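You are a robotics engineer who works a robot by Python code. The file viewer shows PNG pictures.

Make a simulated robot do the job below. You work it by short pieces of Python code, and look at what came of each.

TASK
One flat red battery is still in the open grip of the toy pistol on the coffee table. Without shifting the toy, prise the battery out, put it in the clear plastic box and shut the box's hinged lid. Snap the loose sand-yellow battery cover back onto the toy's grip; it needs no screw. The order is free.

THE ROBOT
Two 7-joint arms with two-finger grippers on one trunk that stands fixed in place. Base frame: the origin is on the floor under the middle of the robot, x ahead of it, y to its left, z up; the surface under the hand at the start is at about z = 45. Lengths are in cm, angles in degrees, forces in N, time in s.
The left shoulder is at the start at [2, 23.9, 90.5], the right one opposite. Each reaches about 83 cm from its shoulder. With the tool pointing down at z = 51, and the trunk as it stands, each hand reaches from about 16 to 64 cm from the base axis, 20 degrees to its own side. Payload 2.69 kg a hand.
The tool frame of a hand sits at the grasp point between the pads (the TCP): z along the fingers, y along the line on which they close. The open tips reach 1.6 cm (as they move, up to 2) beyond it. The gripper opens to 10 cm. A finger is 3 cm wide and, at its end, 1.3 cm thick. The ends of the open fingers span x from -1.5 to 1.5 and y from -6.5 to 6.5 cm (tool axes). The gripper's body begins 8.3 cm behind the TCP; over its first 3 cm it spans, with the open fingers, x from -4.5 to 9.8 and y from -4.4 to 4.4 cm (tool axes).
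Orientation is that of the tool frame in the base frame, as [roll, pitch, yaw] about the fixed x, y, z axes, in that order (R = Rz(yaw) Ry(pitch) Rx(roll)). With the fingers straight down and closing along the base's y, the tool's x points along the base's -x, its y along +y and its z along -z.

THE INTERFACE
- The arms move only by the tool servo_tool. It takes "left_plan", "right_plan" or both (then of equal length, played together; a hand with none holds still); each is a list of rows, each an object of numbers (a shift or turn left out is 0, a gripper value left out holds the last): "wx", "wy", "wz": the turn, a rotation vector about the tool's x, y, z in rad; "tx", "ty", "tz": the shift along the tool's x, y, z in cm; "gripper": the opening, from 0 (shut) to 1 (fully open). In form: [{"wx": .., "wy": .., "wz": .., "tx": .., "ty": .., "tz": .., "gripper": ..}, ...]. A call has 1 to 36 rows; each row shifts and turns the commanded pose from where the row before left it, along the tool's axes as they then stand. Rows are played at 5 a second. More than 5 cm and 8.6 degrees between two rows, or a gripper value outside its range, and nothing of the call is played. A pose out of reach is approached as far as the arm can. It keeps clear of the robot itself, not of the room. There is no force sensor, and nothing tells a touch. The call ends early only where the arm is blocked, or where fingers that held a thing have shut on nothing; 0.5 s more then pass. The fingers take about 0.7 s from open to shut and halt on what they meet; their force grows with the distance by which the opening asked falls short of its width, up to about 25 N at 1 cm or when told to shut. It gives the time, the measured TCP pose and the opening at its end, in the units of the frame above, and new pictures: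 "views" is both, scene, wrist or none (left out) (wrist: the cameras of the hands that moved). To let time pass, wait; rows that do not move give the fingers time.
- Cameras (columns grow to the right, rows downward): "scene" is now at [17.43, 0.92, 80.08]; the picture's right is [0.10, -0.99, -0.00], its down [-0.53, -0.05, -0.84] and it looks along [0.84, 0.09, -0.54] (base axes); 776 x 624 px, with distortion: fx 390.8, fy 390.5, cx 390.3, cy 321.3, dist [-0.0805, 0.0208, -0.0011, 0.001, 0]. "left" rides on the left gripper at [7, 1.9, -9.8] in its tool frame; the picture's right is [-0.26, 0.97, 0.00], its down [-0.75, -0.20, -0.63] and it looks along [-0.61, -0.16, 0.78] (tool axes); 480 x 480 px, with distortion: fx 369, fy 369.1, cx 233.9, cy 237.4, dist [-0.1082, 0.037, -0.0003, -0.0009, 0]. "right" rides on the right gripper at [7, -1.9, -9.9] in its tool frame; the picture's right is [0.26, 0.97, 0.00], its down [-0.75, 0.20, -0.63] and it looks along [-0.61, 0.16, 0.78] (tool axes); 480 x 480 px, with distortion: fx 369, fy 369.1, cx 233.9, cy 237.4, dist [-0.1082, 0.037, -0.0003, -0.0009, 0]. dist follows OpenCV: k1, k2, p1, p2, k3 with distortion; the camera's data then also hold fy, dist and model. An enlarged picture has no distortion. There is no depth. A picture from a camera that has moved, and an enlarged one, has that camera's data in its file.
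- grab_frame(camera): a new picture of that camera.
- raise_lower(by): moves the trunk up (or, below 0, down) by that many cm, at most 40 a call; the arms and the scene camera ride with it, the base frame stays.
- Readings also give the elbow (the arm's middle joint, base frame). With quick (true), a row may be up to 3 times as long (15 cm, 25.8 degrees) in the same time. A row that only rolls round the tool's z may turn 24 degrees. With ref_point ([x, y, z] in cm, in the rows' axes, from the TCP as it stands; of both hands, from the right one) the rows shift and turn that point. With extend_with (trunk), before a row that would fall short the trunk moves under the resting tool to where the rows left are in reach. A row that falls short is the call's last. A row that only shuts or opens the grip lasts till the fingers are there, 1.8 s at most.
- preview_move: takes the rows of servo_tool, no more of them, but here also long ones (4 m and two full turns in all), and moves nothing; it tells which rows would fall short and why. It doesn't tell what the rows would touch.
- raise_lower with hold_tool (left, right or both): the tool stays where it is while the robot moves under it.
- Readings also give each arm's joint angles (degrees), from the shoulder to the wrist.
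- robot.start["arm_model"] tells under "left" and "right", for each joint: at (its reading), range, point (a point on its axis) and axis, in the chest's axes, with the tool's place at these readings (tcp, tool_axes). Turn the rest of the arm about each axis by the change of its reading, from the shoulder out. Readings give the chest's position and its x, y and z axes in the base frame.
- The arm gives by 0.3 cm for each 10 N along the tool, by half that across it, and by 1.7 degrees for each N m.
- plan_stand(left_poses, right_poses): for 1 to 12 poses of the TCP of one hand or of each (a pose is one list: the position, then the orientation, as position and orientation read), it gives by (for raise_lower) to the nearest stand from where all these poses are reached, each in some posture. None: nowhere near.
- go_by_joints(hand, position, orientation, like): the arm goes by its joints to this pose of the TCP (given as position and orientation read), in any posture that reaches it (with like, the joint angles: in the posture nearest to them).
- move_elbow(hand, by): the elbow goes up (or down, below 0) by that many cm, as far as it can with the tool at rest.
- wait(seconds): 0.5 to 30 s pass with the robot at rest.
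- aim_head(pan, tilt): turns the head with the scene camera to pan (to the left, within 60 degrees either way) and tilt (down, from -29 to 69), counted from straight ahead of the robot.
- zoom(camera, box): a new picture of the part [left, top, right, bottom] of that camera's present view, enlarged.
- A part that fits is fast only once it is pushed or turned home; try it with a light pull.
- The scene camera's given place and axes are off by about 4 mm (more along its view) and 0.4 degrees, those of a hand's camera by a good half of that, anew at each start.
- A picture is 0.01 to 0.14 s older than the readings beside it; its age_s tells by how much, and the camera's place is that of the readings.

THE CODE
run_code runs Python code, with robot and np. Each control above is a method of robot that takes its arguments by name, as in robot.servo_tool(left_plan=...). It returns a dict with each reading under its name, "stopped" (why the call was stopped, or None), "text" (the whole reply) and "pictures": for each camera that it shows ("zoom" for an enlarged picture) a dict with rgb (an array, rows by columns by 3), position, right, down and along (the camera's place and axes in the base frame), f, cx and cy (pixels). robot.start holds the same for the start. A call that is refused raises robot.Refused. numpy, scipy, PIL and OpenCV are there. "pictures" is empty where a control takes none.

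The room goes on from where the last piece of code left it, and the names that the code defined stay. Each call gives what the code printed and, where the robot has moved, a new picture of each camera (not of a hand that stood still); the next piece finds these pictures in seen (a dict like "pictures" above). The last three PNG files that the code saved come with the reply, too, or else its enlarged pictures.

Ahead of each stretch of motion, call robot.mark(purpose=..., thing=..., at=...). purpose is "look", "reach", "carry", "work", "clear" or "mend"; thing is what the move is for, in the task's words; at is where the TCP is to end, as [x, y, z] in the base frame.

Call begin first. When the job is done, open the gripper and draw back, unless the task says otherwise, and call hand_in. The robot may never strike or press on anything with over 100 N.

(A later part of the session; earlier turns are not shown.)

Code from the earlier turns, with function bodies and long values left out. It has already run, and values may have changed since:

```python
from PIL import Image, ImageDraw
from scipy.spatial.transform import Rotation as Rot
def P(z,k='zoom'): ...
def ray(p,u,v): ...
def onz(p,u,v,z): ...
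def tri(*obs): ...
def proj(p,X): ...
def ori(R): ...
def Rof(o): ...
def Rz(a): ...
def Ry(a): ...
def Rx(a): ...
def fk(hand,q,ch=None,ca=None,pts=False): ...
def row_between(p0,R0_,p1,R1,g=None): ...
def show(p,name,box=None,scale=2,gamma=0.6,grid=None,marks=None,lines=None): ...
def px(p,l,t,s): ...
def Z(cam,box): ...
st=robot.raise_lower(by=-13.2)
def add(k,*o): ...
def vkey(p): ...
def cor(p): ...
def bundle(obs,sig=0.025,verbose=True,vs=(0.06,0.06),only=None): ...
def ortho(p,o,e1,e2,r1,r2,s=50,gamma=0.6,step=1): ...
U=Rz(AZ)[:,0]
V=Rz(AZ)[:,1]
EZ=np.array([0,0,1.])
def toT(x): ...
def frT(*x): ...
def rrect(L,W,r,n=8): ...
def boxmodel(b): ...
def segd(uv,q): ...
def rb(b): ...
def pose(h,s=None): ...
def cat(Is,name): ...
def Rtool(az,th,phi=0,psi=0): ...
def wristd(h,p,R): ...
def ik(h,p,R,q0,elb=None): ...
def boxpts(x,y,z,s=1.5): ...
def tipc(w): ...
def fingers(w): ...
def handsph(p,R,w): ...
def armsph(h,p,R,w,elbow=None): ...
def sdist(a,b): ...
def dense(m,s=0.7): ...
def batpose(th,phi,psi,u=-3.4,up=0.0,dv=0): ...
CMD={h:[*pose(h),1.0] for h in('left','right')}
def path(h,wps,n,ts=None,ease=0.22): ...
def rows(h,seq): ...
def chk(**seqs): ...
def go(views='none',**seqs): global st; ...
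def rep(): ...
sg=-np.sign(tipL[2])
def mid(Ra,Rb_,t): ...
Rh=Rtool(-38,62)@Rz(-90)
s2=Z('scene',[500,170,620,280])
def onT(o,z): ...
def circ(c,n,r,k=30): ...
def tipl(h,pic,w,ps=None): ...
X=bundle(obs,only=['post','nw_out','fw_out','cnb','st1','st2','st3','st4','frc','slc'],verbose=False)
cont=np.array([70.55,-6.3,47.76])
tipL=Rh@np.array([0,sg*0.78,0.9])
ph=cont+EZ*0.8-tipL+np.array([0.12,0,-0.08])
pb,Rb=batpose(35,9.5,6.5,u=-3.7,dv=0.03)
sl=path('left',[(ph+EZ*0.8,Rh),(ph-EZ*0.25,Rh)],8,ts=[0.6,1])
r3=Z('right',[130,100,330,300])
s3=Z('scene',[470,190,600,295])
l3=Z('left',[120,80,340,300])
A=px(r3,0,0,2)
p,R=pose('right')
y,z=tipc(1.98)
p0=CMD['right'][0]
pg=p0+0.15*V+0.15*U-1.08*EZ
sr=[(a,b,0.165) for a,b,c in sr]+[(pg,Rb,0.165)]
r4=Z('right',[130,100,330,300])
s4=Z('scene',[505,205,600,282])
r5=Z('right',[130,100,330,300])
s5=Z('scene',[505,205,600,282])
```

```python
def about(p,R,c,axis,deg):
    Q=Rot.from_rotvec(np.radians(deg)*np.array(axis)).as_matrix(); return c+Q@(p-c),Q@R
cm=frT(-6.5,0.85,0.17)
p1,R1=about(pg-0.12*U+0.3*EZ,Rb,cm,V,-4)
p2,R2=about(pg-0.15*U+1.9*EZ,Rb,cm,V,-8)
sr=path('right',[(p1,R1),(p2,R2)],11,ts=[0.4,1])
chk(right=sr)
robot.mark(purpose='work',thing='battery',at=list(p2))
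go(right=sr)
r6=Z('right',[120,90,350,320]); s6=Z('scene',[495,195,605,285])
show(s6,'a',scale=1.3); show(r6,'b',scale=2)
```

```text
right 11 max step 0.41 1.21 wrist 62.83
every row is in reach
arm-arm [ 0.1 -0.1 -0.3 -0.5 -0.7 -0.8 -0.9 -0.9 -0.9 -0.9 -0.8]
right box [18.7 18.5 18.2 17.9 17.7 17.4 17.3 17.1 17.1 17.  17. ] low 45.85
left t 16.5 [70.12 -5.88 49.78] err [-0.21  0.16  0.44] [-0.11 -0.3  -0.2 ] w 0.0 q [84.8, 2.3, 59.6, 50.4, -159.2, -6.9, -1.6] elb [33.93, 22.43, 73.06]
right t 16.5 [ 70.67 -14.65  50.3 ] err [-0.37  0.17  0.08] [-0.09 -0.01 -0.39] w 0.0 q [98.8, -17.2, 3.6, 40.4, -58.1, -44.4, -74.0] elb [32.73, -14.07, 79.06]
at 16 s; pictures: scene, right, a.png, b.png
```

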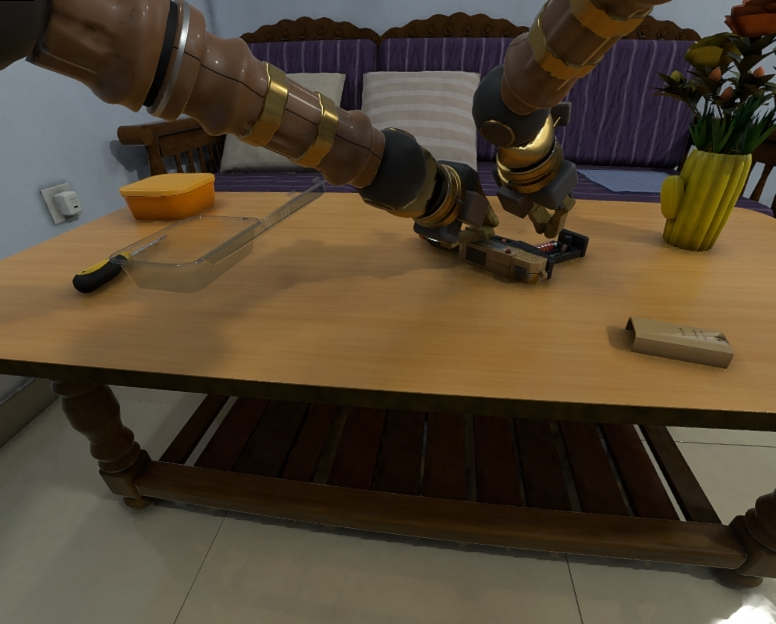

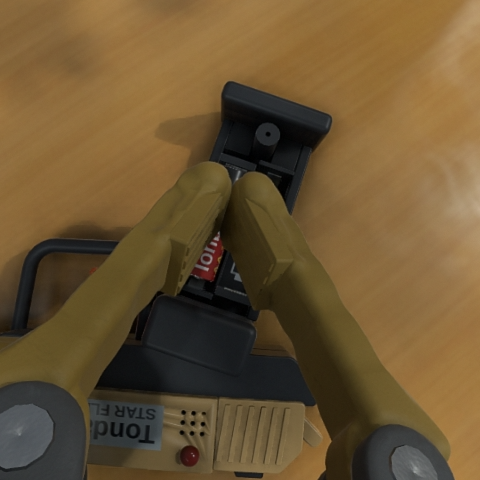

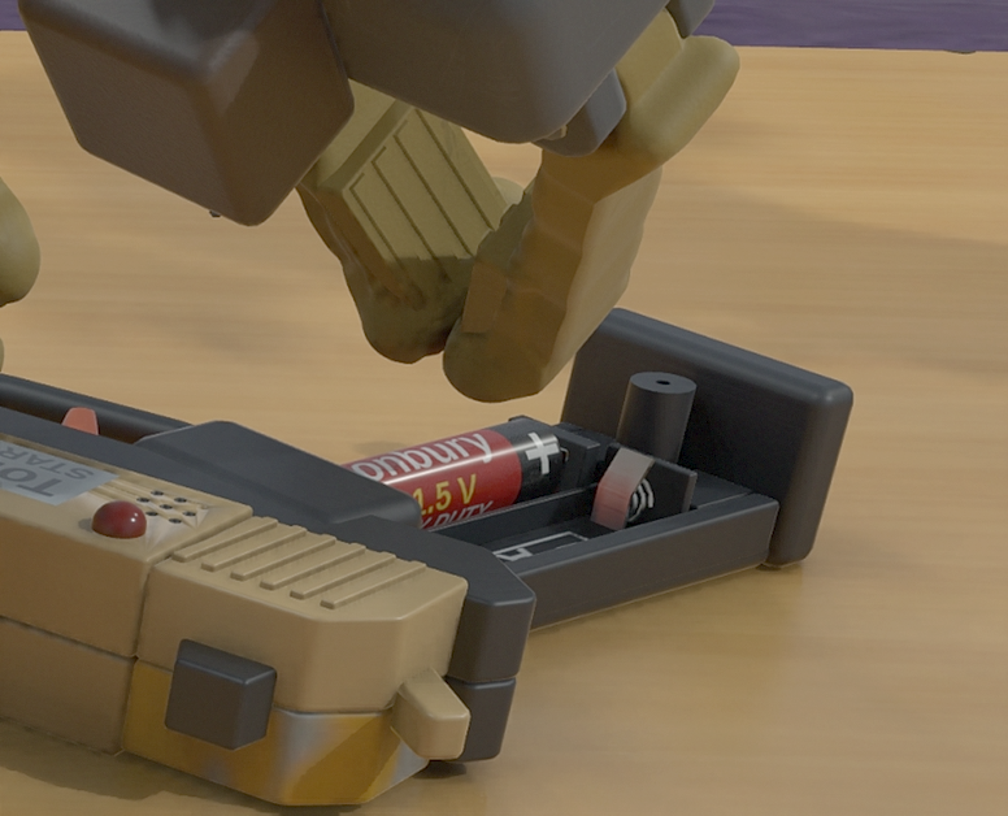

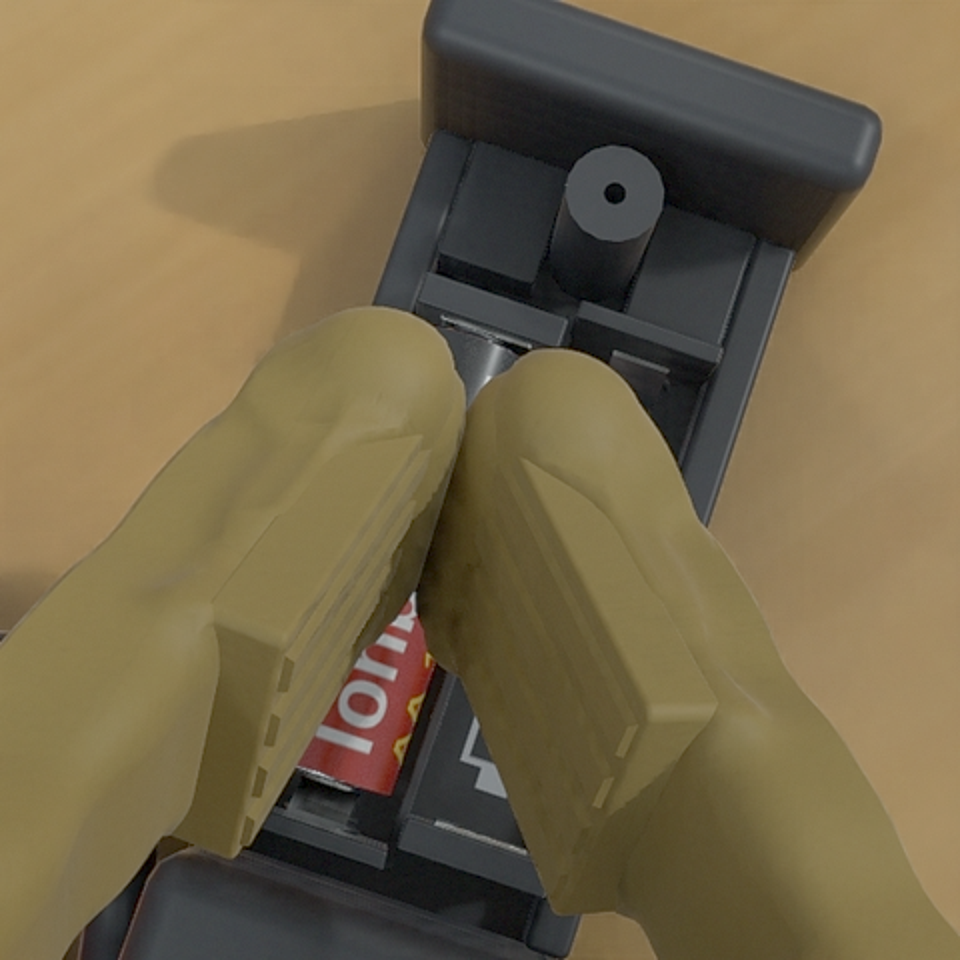

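```python
print(st['text'][:300])
s7=Z('scene',[510,215,600,288])
def side(p): return ortho(p,frT(0,0.85,0),U,EZ,(-7,4),(-2,3),s=110,step=0.5)
Is=[side(q) for q in (s2,s5,s7)]
o=Image.new('RGB',(Is[0].width,Is[0].height*3))
for i,I in enumerate(Is): o.paste(I,(0,i*Is[0].height))
o.save('a.png')
show(r4,'b',scale=2)
```

```text
time_s: 16.5
left_position: [70.12, -5.88, 49.78]
left_orientation: [117.7, -0.1, 51.8]
left_width: 0.0
left_joint angles: [84.8, 2.3, 59.6, 50.4, -159.2, -6.9, -1.6]
left_elbow: [33.93, 22.43, 73.06]
right_position: [70.67, -14.65, 50.3]
right_orientation: [-168.4, -43.6, -54.4]
right_width: 0.0
ri
at 16 s; pictures: a.png, b.png
```

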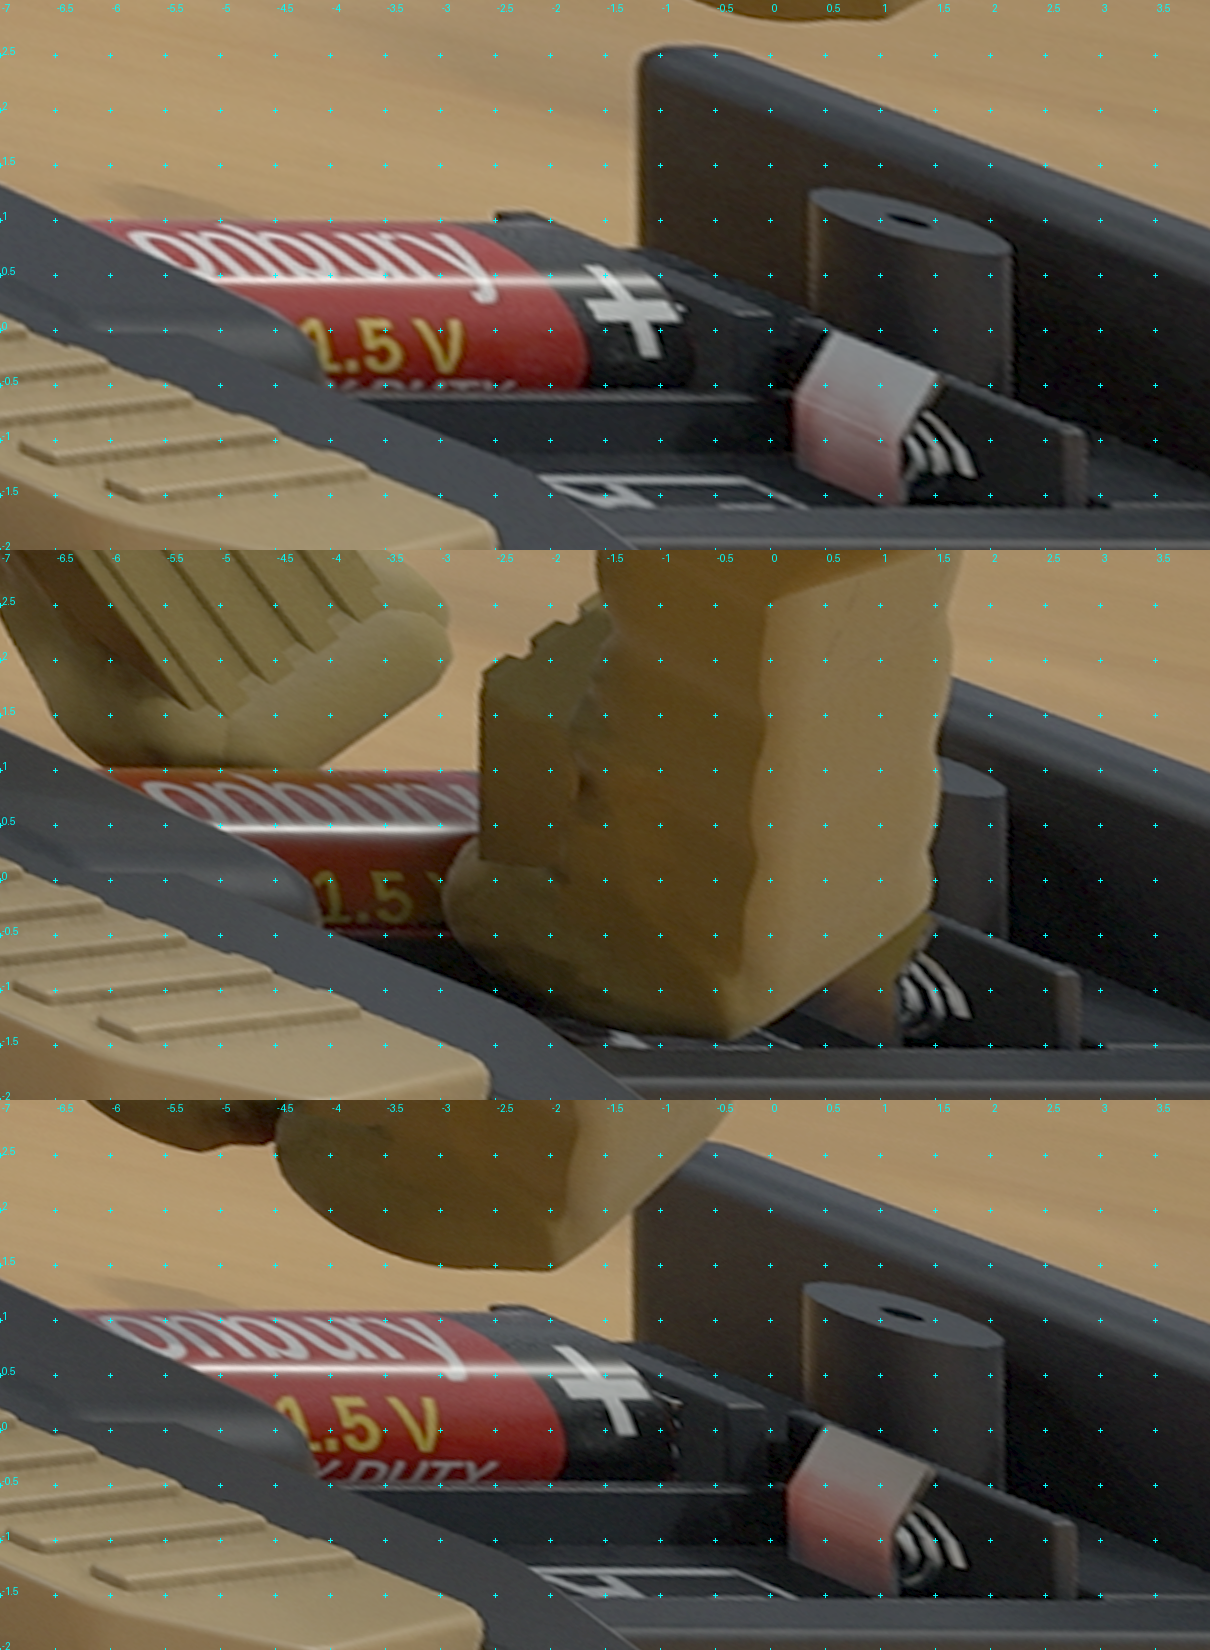

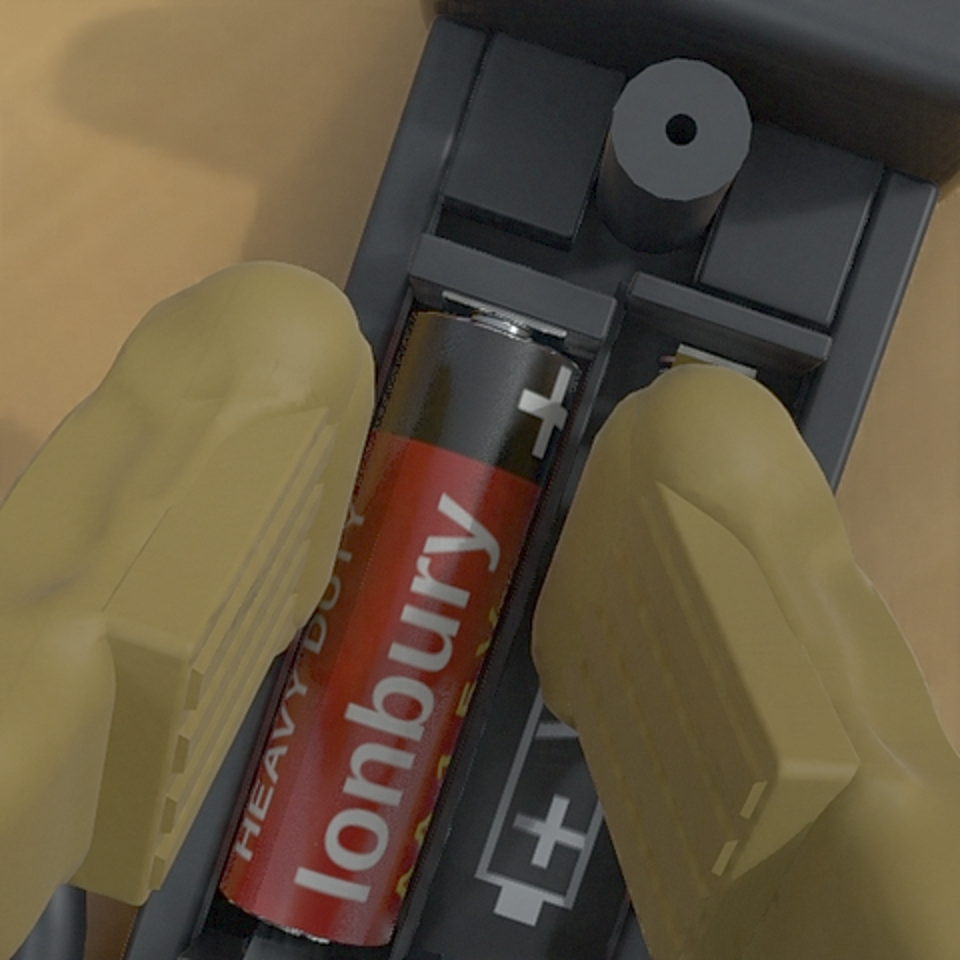

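```python
q1=Z('right',[212,138,272,198]); q2=Z('right',[180,255,255,330]); q3=Z('scene',[545,230,580,260])
show(q1,'a',scale=2); show(q2,'b',scale=2); show(q3,'c',scale=1.3,gamma=0.5)
```

```text
at 16 s; pictures: a.png, b.png, c.png
```

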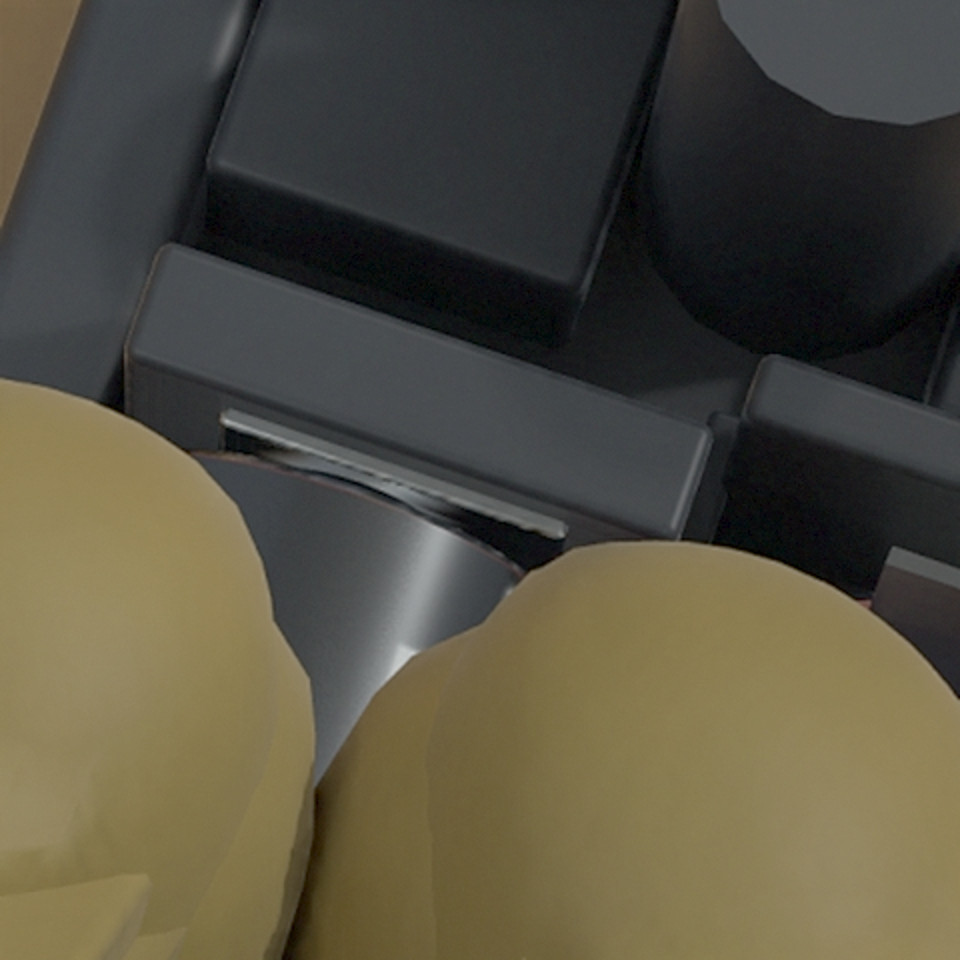

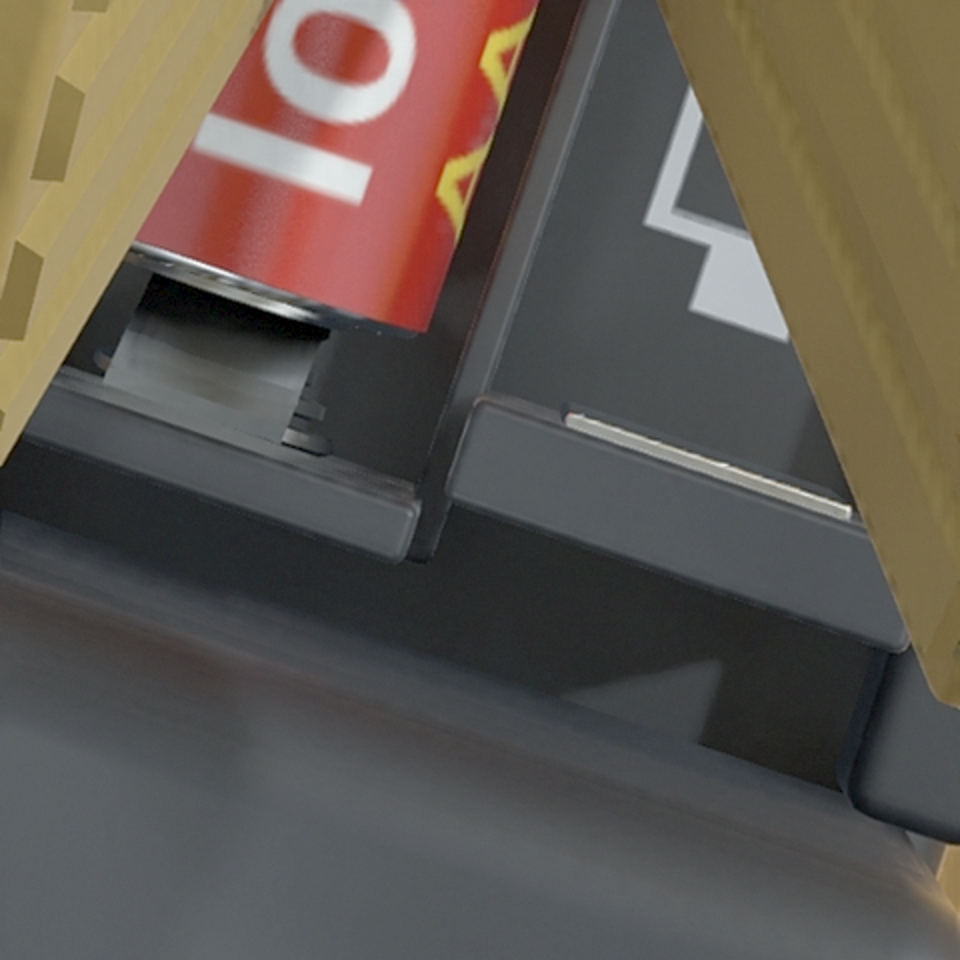

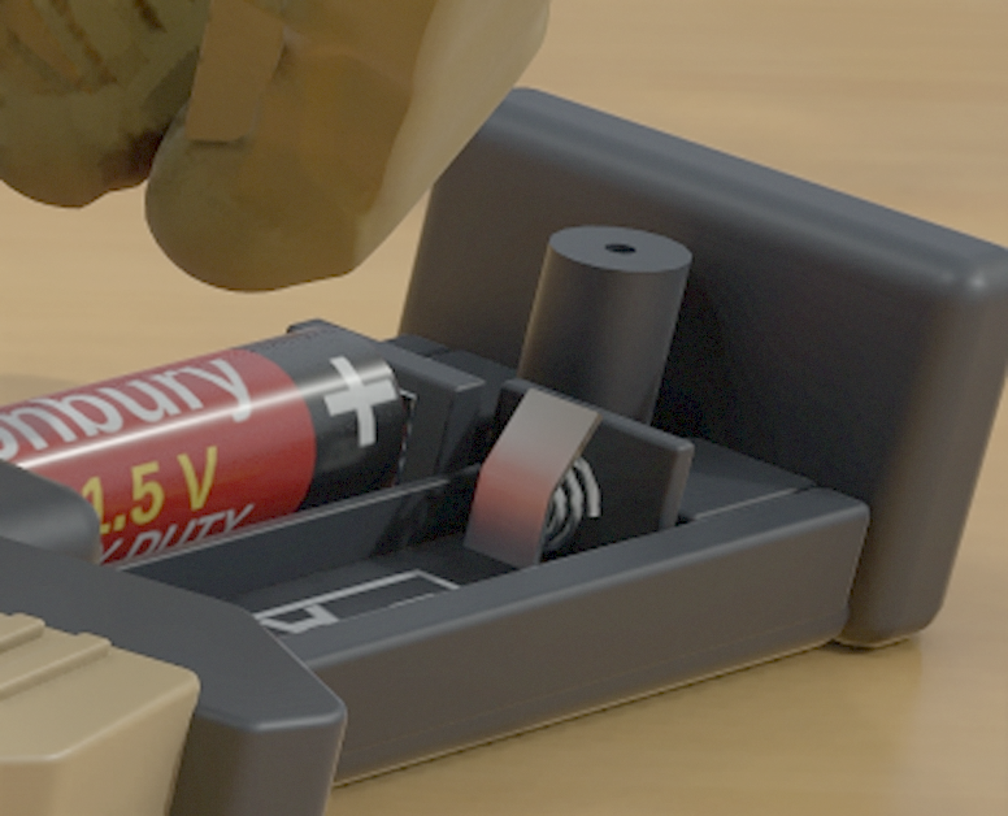

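```python
for th in (35,40):
  for psi in (2,3,4,5,6,7):
    p,R=batpose(th,7.5,psi,u=-5.1,dv=0.15,up=-0.25)
    sr=path('right',[(p,R,0.17)],8)
    print(th,psi,round(wristd('right',p,R),2),robot.preview_move(right_plan=rows('right',sr))['text'][:120])
print(toT(pg+Rb@[-0.7,0,1.12]),toT(p+R@[-0.7,0,1.12]))
```

```text
35 2 63.66 right hand would fall short: row 6 (row 6: the arm is stretched; short by 0.4 cm and 2.0 degrees; no clear posture reach
35 3 63.48 right hand would fall short: row 6 (row 6: the arm is stretched; short by 0.4 cm and 1.0 degrees; no clear posture reach
35 4 63.3 right hand would fall short: row 7 (row 7: the arm is stretched; short by 0.4 cm and 1.0 degrees; no clear posture reach
35 5 63.12 every row is in reach
35 6 62.95 every row is in reach
35 7 62.77 every row is in reach
40 2 63.49 right hand would fall short: row 6 (row 6: the arm is stretched; short by 0.4 cm and 1.0 degrees; no clear posture reach
40 3 63.28 right hand would fall short: row 7 (row 7: the arm is stretched; short by 0.4 cm and 1.0 degrees; no clear posture reach
40 4 63.08 every row is in reach
40 5 62.88 every row is in reach
40 6 62.68 every row is in reach
40 7 62.48 every row is in reach
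[-3.55  0.91  0.53] [-5.1   0.9   0.47]
at 16 s; pictures: scene
```

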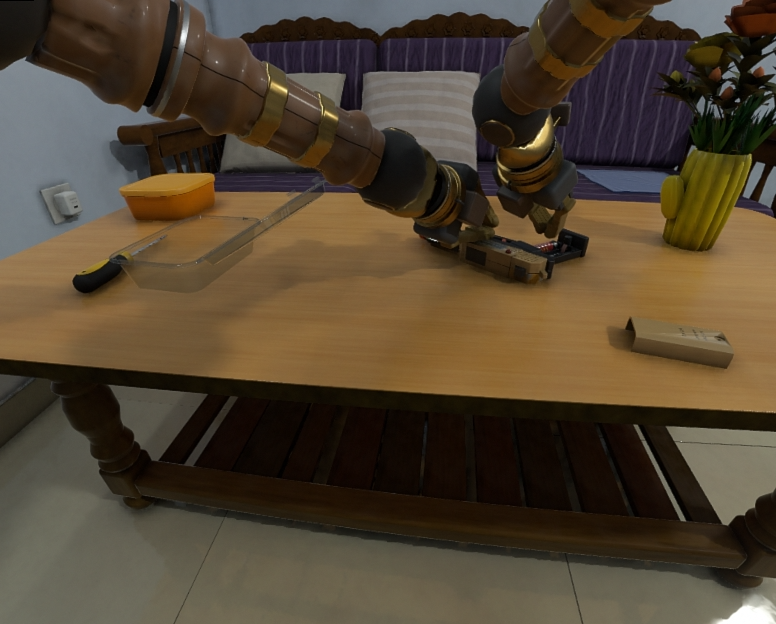

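```python
BODY=np.vstack([boxpts((-4.5,9.8),(-3.8,3.8),(-12.0,-8.3)),[[0,0,z,4.0] for z in np.arange(-13,-18,-1.5)],[[0,0,-20.5,4.6]]])
pg,Rg=batpose(35,8,6,u=-4.95,dv=0.19,up=-0.37)
sr=path('right',[(pg+1.7*EZ,mid(CMD['right'][1],Rg,0.7),0.18),(pg+0.7*EZ,Rg,0.18),(pg,Rg,0.18)],10,ts=[0.4,0.72,1]); sr=[(a,b,0.18) for a,b,c in sr]+[(pg,Rg,0.18)]
chk(right=sr)
robot.mark(purpose='mend',thing='battery',at=list(pg))
go(right=sr)
def tips():
    p,R=pose('right'); y,z=tipc(st['right_width']); print('tips',[toT(p+R@[-0.7,s*y,z]) for s in(1,-1)])
tips()
r4=Z('right',[130,110,350,330]); s4=Z('scene',[490,200,600,290])
show(s4,'a',scale=1.3); show(r4,'b',scale=2)
```

```text
right 11 max step 0.43 1.91 wrist 62.92
every row is in reach
arm-arm [ 0.3  0.3  0.4  0.4  0.4  0.3  0.2  0.1 -0.  -0.  -0. ]
right box [17.1 17.2 17.3 17.5 17.7 17.7 17.7 17.5 17.5 17.4 17.4] low 45.44
left t 18.7 [70.11 -5.88 49.78] err [-0.22  0.16  0.44] [-0.11 -0.3  -0.4 ] w 0.0 q [84.8, 2.3, 59.6, 50.4, -159.2, -6.8, -1.6] elb [33.93, 22.43, 73.06]
right t 18.7 [ 70.46 -14.11  48.13] err [-0.2   0.09  0.34] [-0.41  0.79 -0.48] w 1.81 q [92.4, -14.3, 10.6, 28.0, -52.0, -50.5, -87.1] elb [33.08, -15.22, 75.97]
tips [array([-4.96, -0.86,  0.45]), array([-5.29,  2.47,  0.87])]
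at 19 s; pictures: scene, right, a.png, b.png
```

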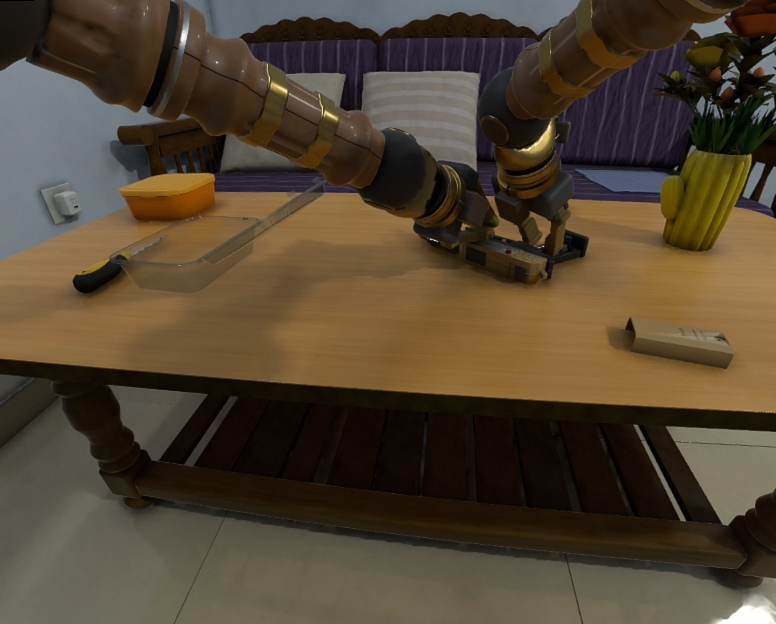

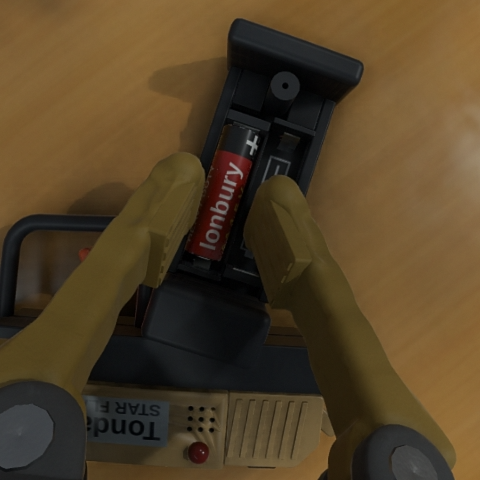

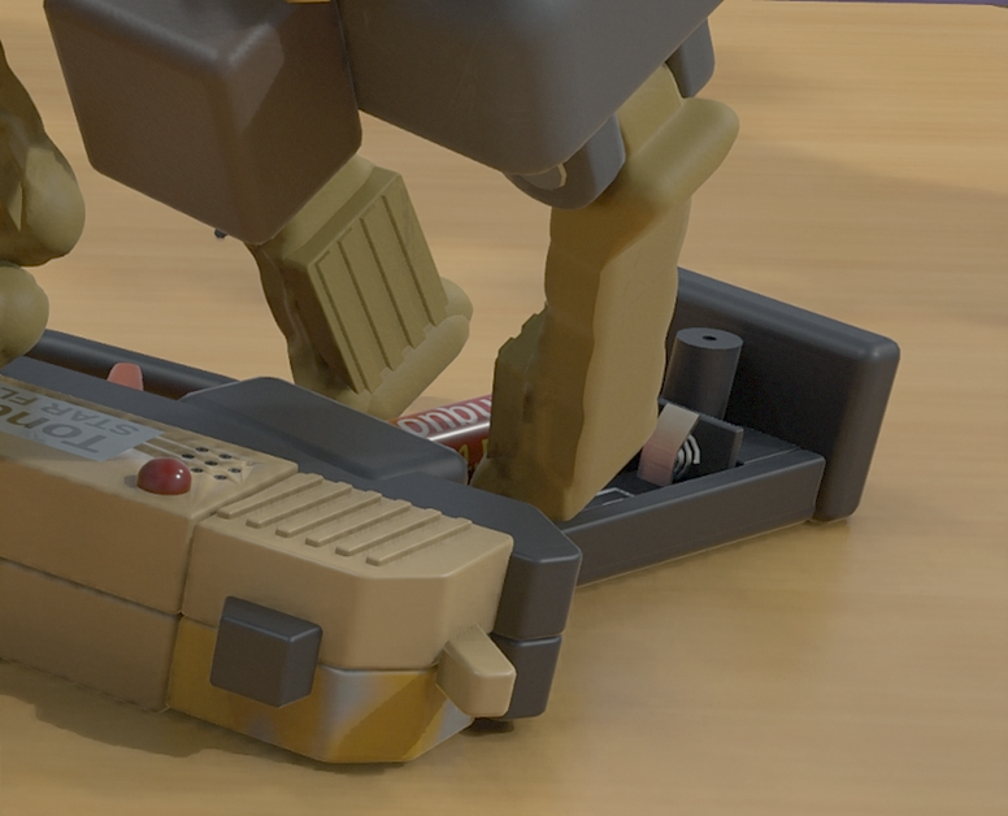

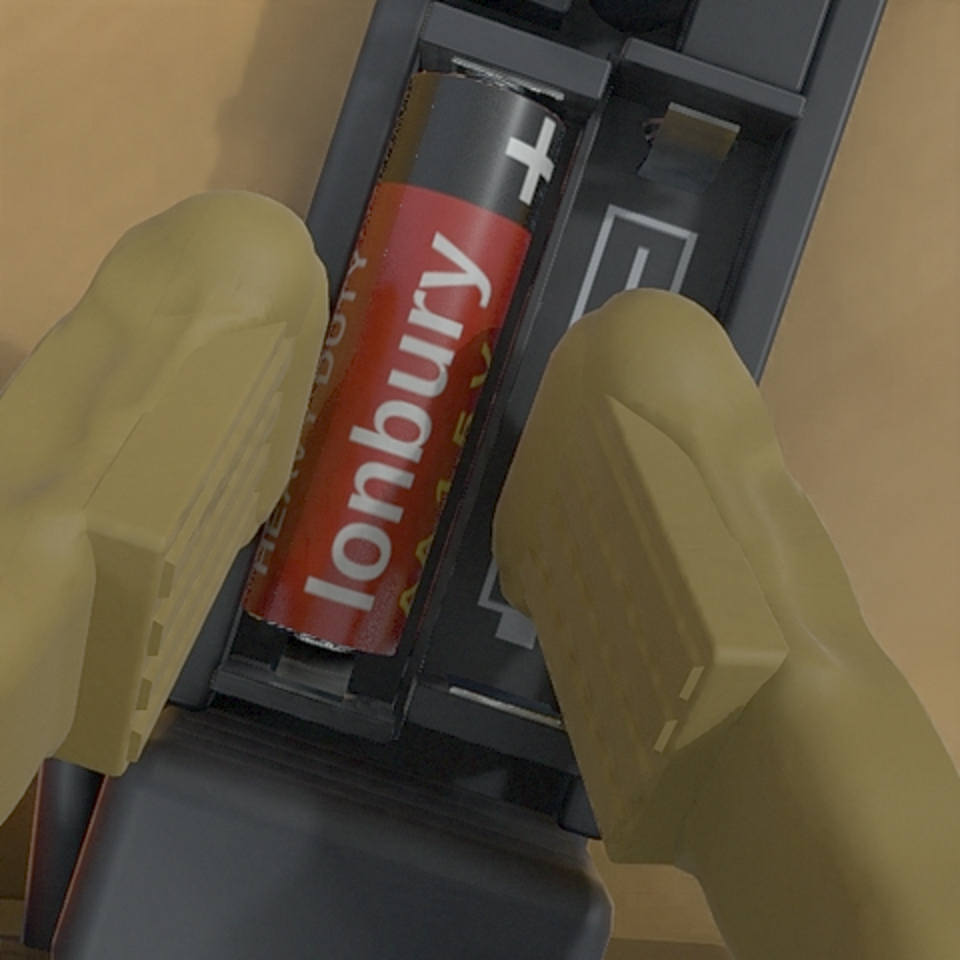

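```python
go(right=[(pg,Rg,0.0)]); tips()
r5=Z('right',[130,110,350,330]); s5=Z('scene',[490,200,600,290])
show(s5,'a',scale=1.3); show(r5,'b',scale=2)
```

```text
left t 19.4 [70.1  -5.92 49.78] err [-0.23  0.12  0.44] [-0.19 -0.24 -0.4 ] w 0.0 q [84.8, 2.2, 59.6, 50.3, -159.2, -6.8, -1.6] elb [33.93, 22.43, 73.06]
right t 19.4 [ 70.26 -14.13  48.  ] err [-0.4   0.07  0.21] [ 0.17  0.51 -0.57] w 1.3 q [93.8, -14.1, 10.3, 31.1, -52.2, -48.8, -85.2] elb [33.33, -15.36, 76.44]
tips [array([-5.12, -0.77,  0.36]), array([-5.38,  2.05,  0.75])]
at 19 s; pictures: scene, right, a.png, b.png
```

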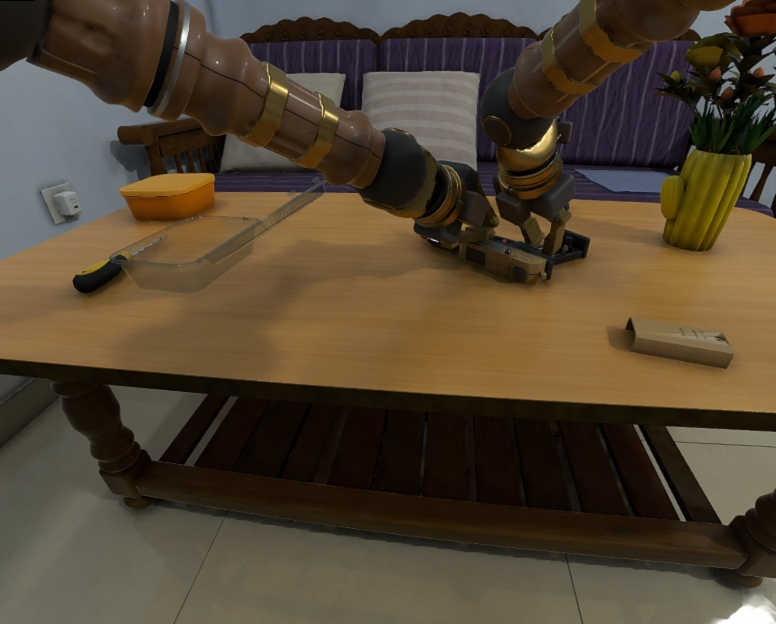

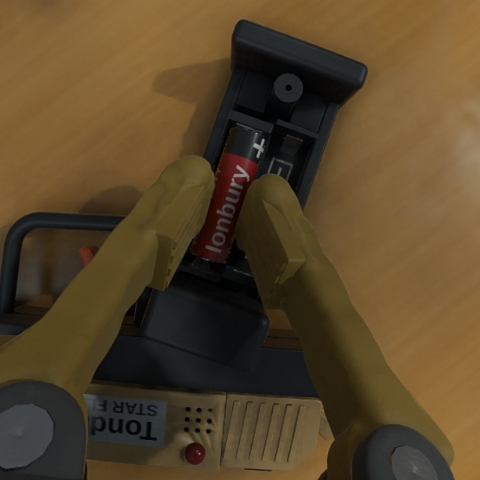

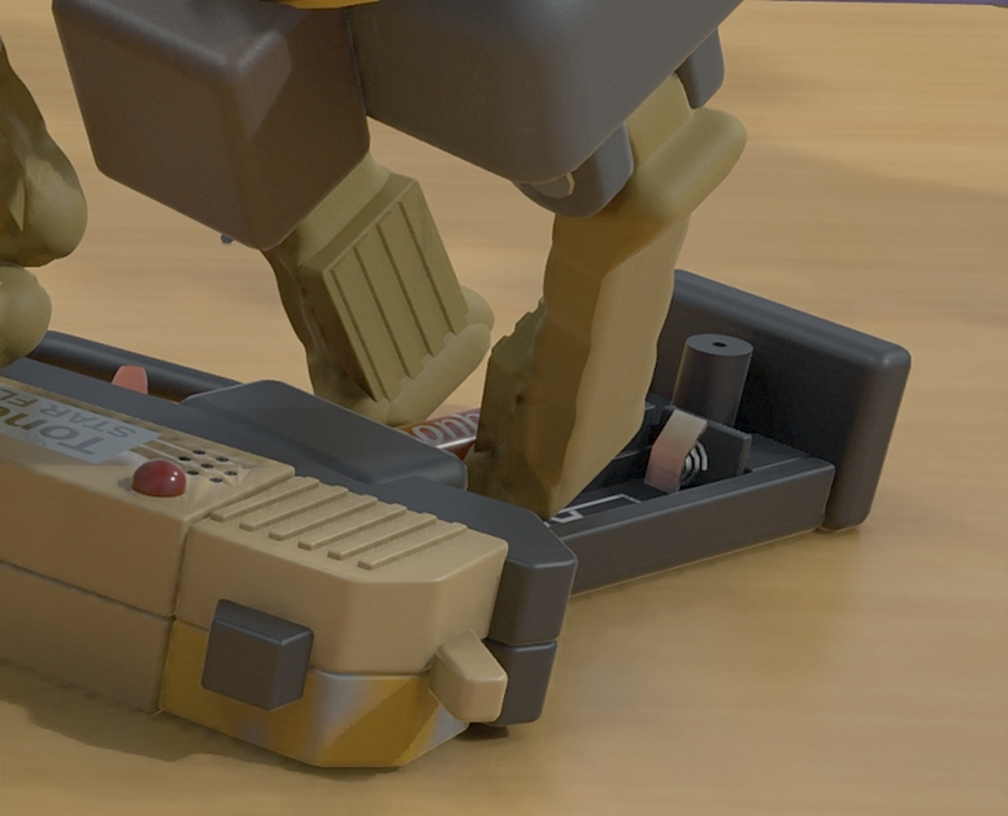

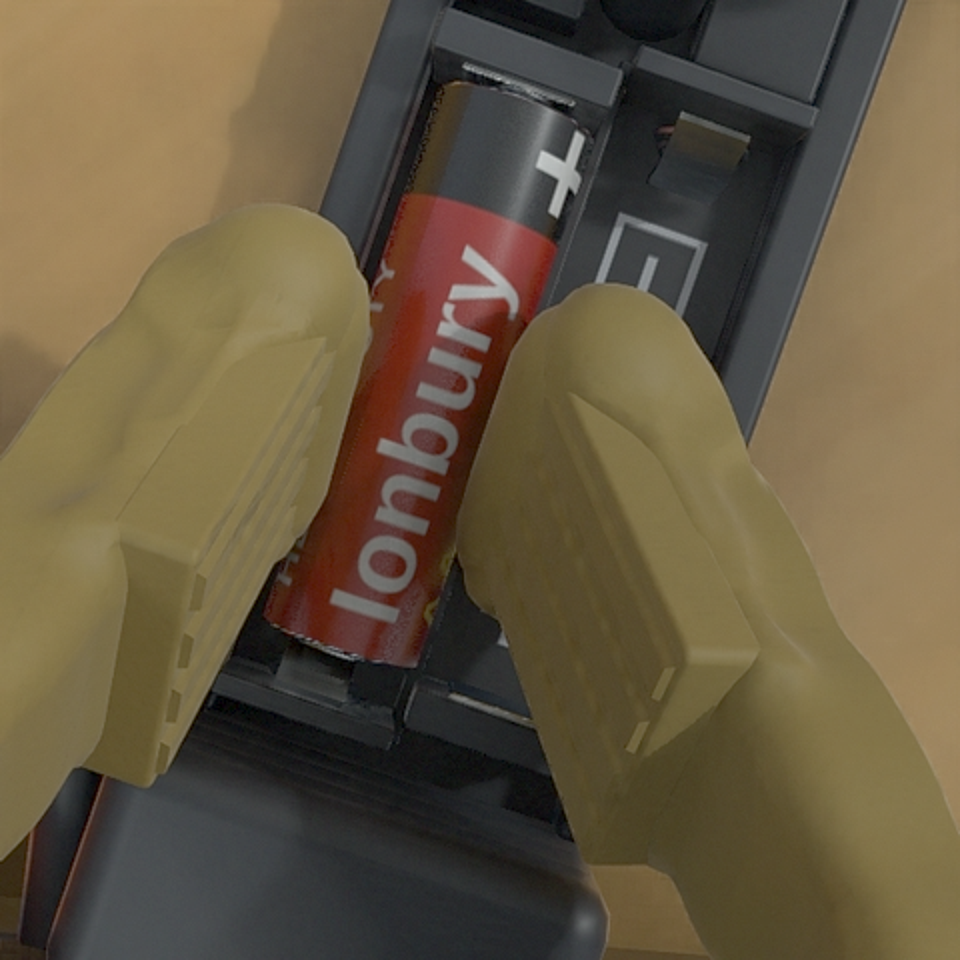

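```python
robot.mark(purpose='work',thing='battery',at=list(pg+EZ*2))
go(right=path('right',[(pg+0.55*EZ-0.05*V,Rg)],2,ease=0)); tips()
r6=Z('right',[130,110,350,330]); s6=Z('scene',[490,200,600,290])
show(s6,'a',scale=1.3); show(r6,'b',scale=2)
```

```text
left t 20.4 [70.16 -5.89 49.79] err [-0.17  0.15  0.45] [-0.11 -0.3  -0.2 ] w 0.0 q [84.8, 2.2, 59.6, 50.3, -159.2, -6.9, -1.6] elb [33.93, 22.43, 73.06]
right t 20.4 [ 70.53 -14.19  48.35] err [-0.09  0.03  0.01] [ 0.17  0.51 -0.67] w 1.3 q [94.0, -14.0, 10.5, 30.8, -52.0, -49.1, -85.7] elb [33.38, -15.61, 76.55]
tips [array([-4.91, -0.59,  0.71]), array([-5.17,  2.23,  1.1 ])]
at 20 s; pictures: scene, a.png, b.png
```

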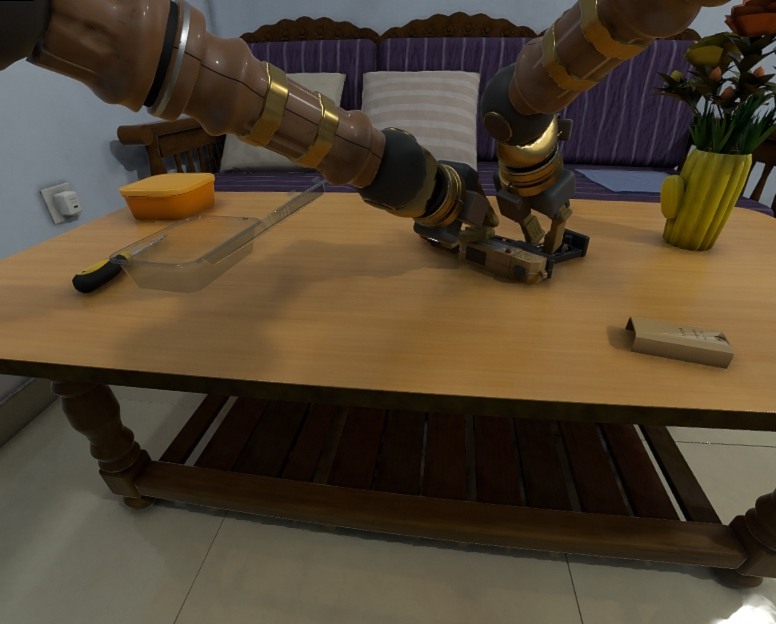

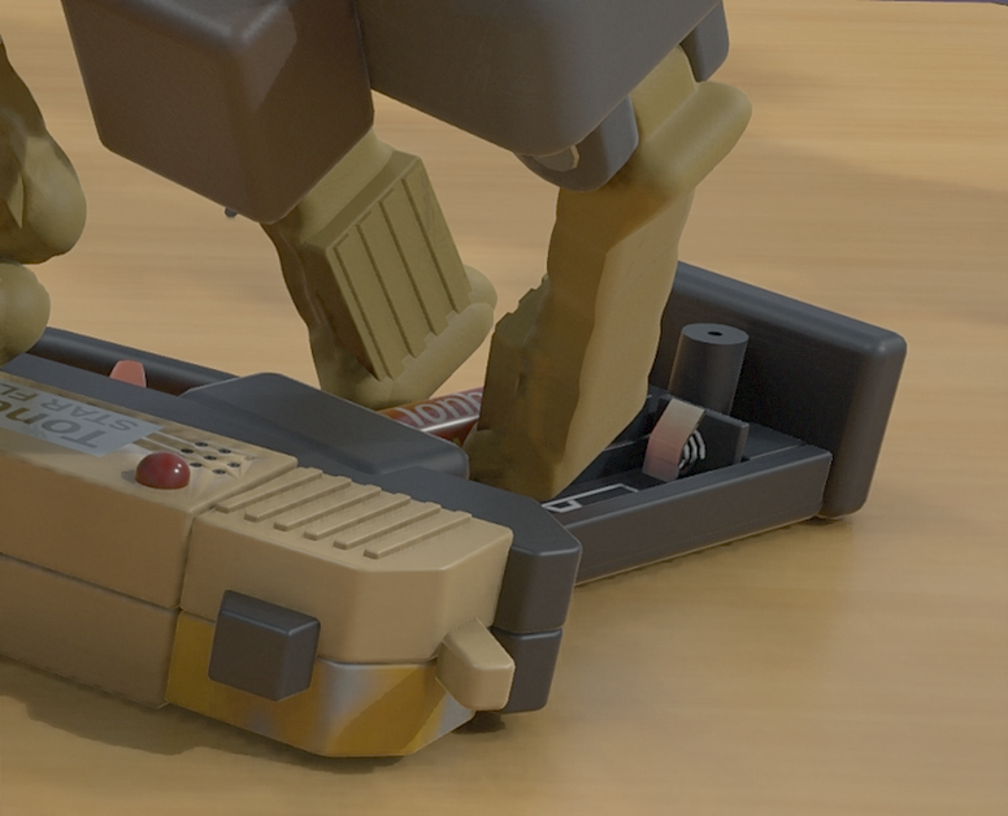

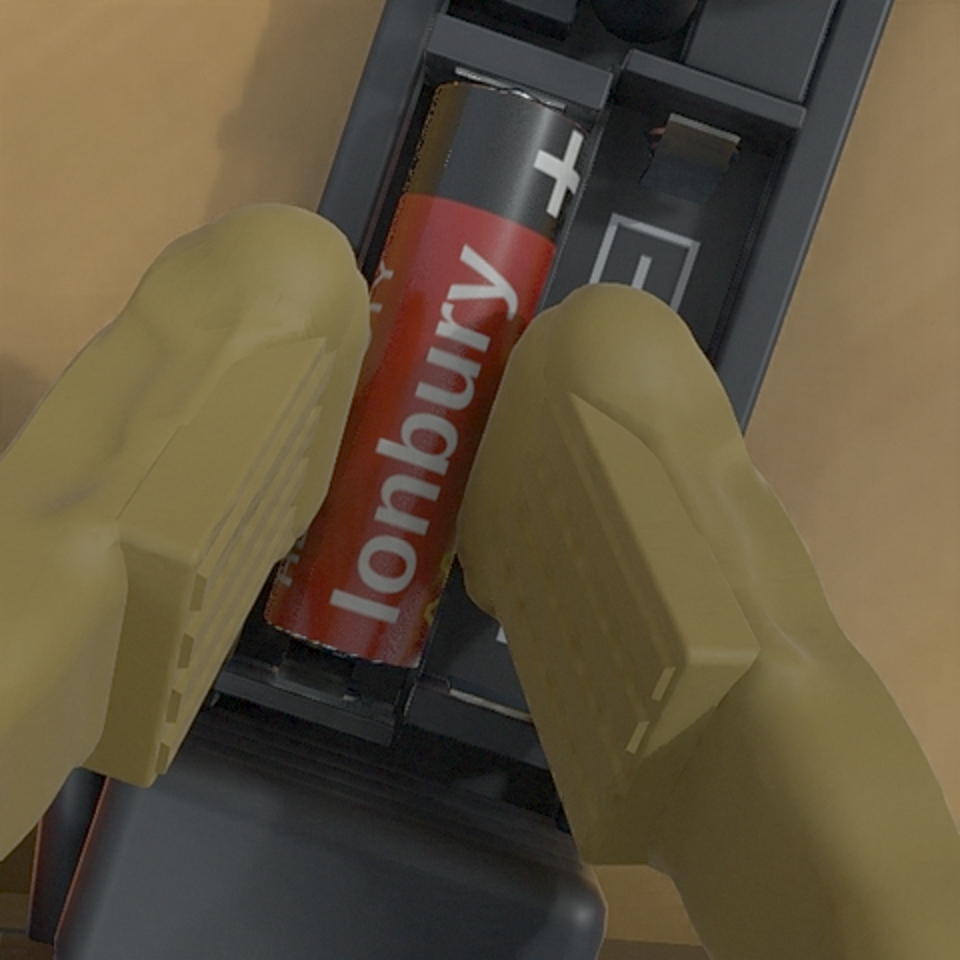

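```python
go(right=path('right',[(pg+1.9*EZ-0.08*V-0.05*U,Rg)],5,ease=0.2)); tips()
r7=Z('right',[130,110,350,330]); s7=Z('scene',[490,200,600,290])
show(s7,'a',scale=1.3); show(r7,'b',scale=2)
```

```text
left t 21.9 [70.16 -5.91 49.78] err [-0.17  0.13  0.44] [-0.11 -0.3  -0.3 ] w 0.0 q [84.7, 2.2, 59.7, 50.2, -159.2, -6.8, -1.6] elb [33.93, 22.43, 73.06]
right t 21.9 [ 70.42 -14.19  49.83] err [-0.15  0.01  0.14] [ 0.09  0.46 -0.57] w 1.3 q [96.9, -13.9, 10.6, 34.0, -51.6, -48.9, -85.2] elb [33.16, -15.58, 78.2]
tips [array([-4.97, -0.68,  2.19]), array([-5.24,  2.14,  2.58])]
at 22 s; pictures: scene, right, a.png, b.png
```

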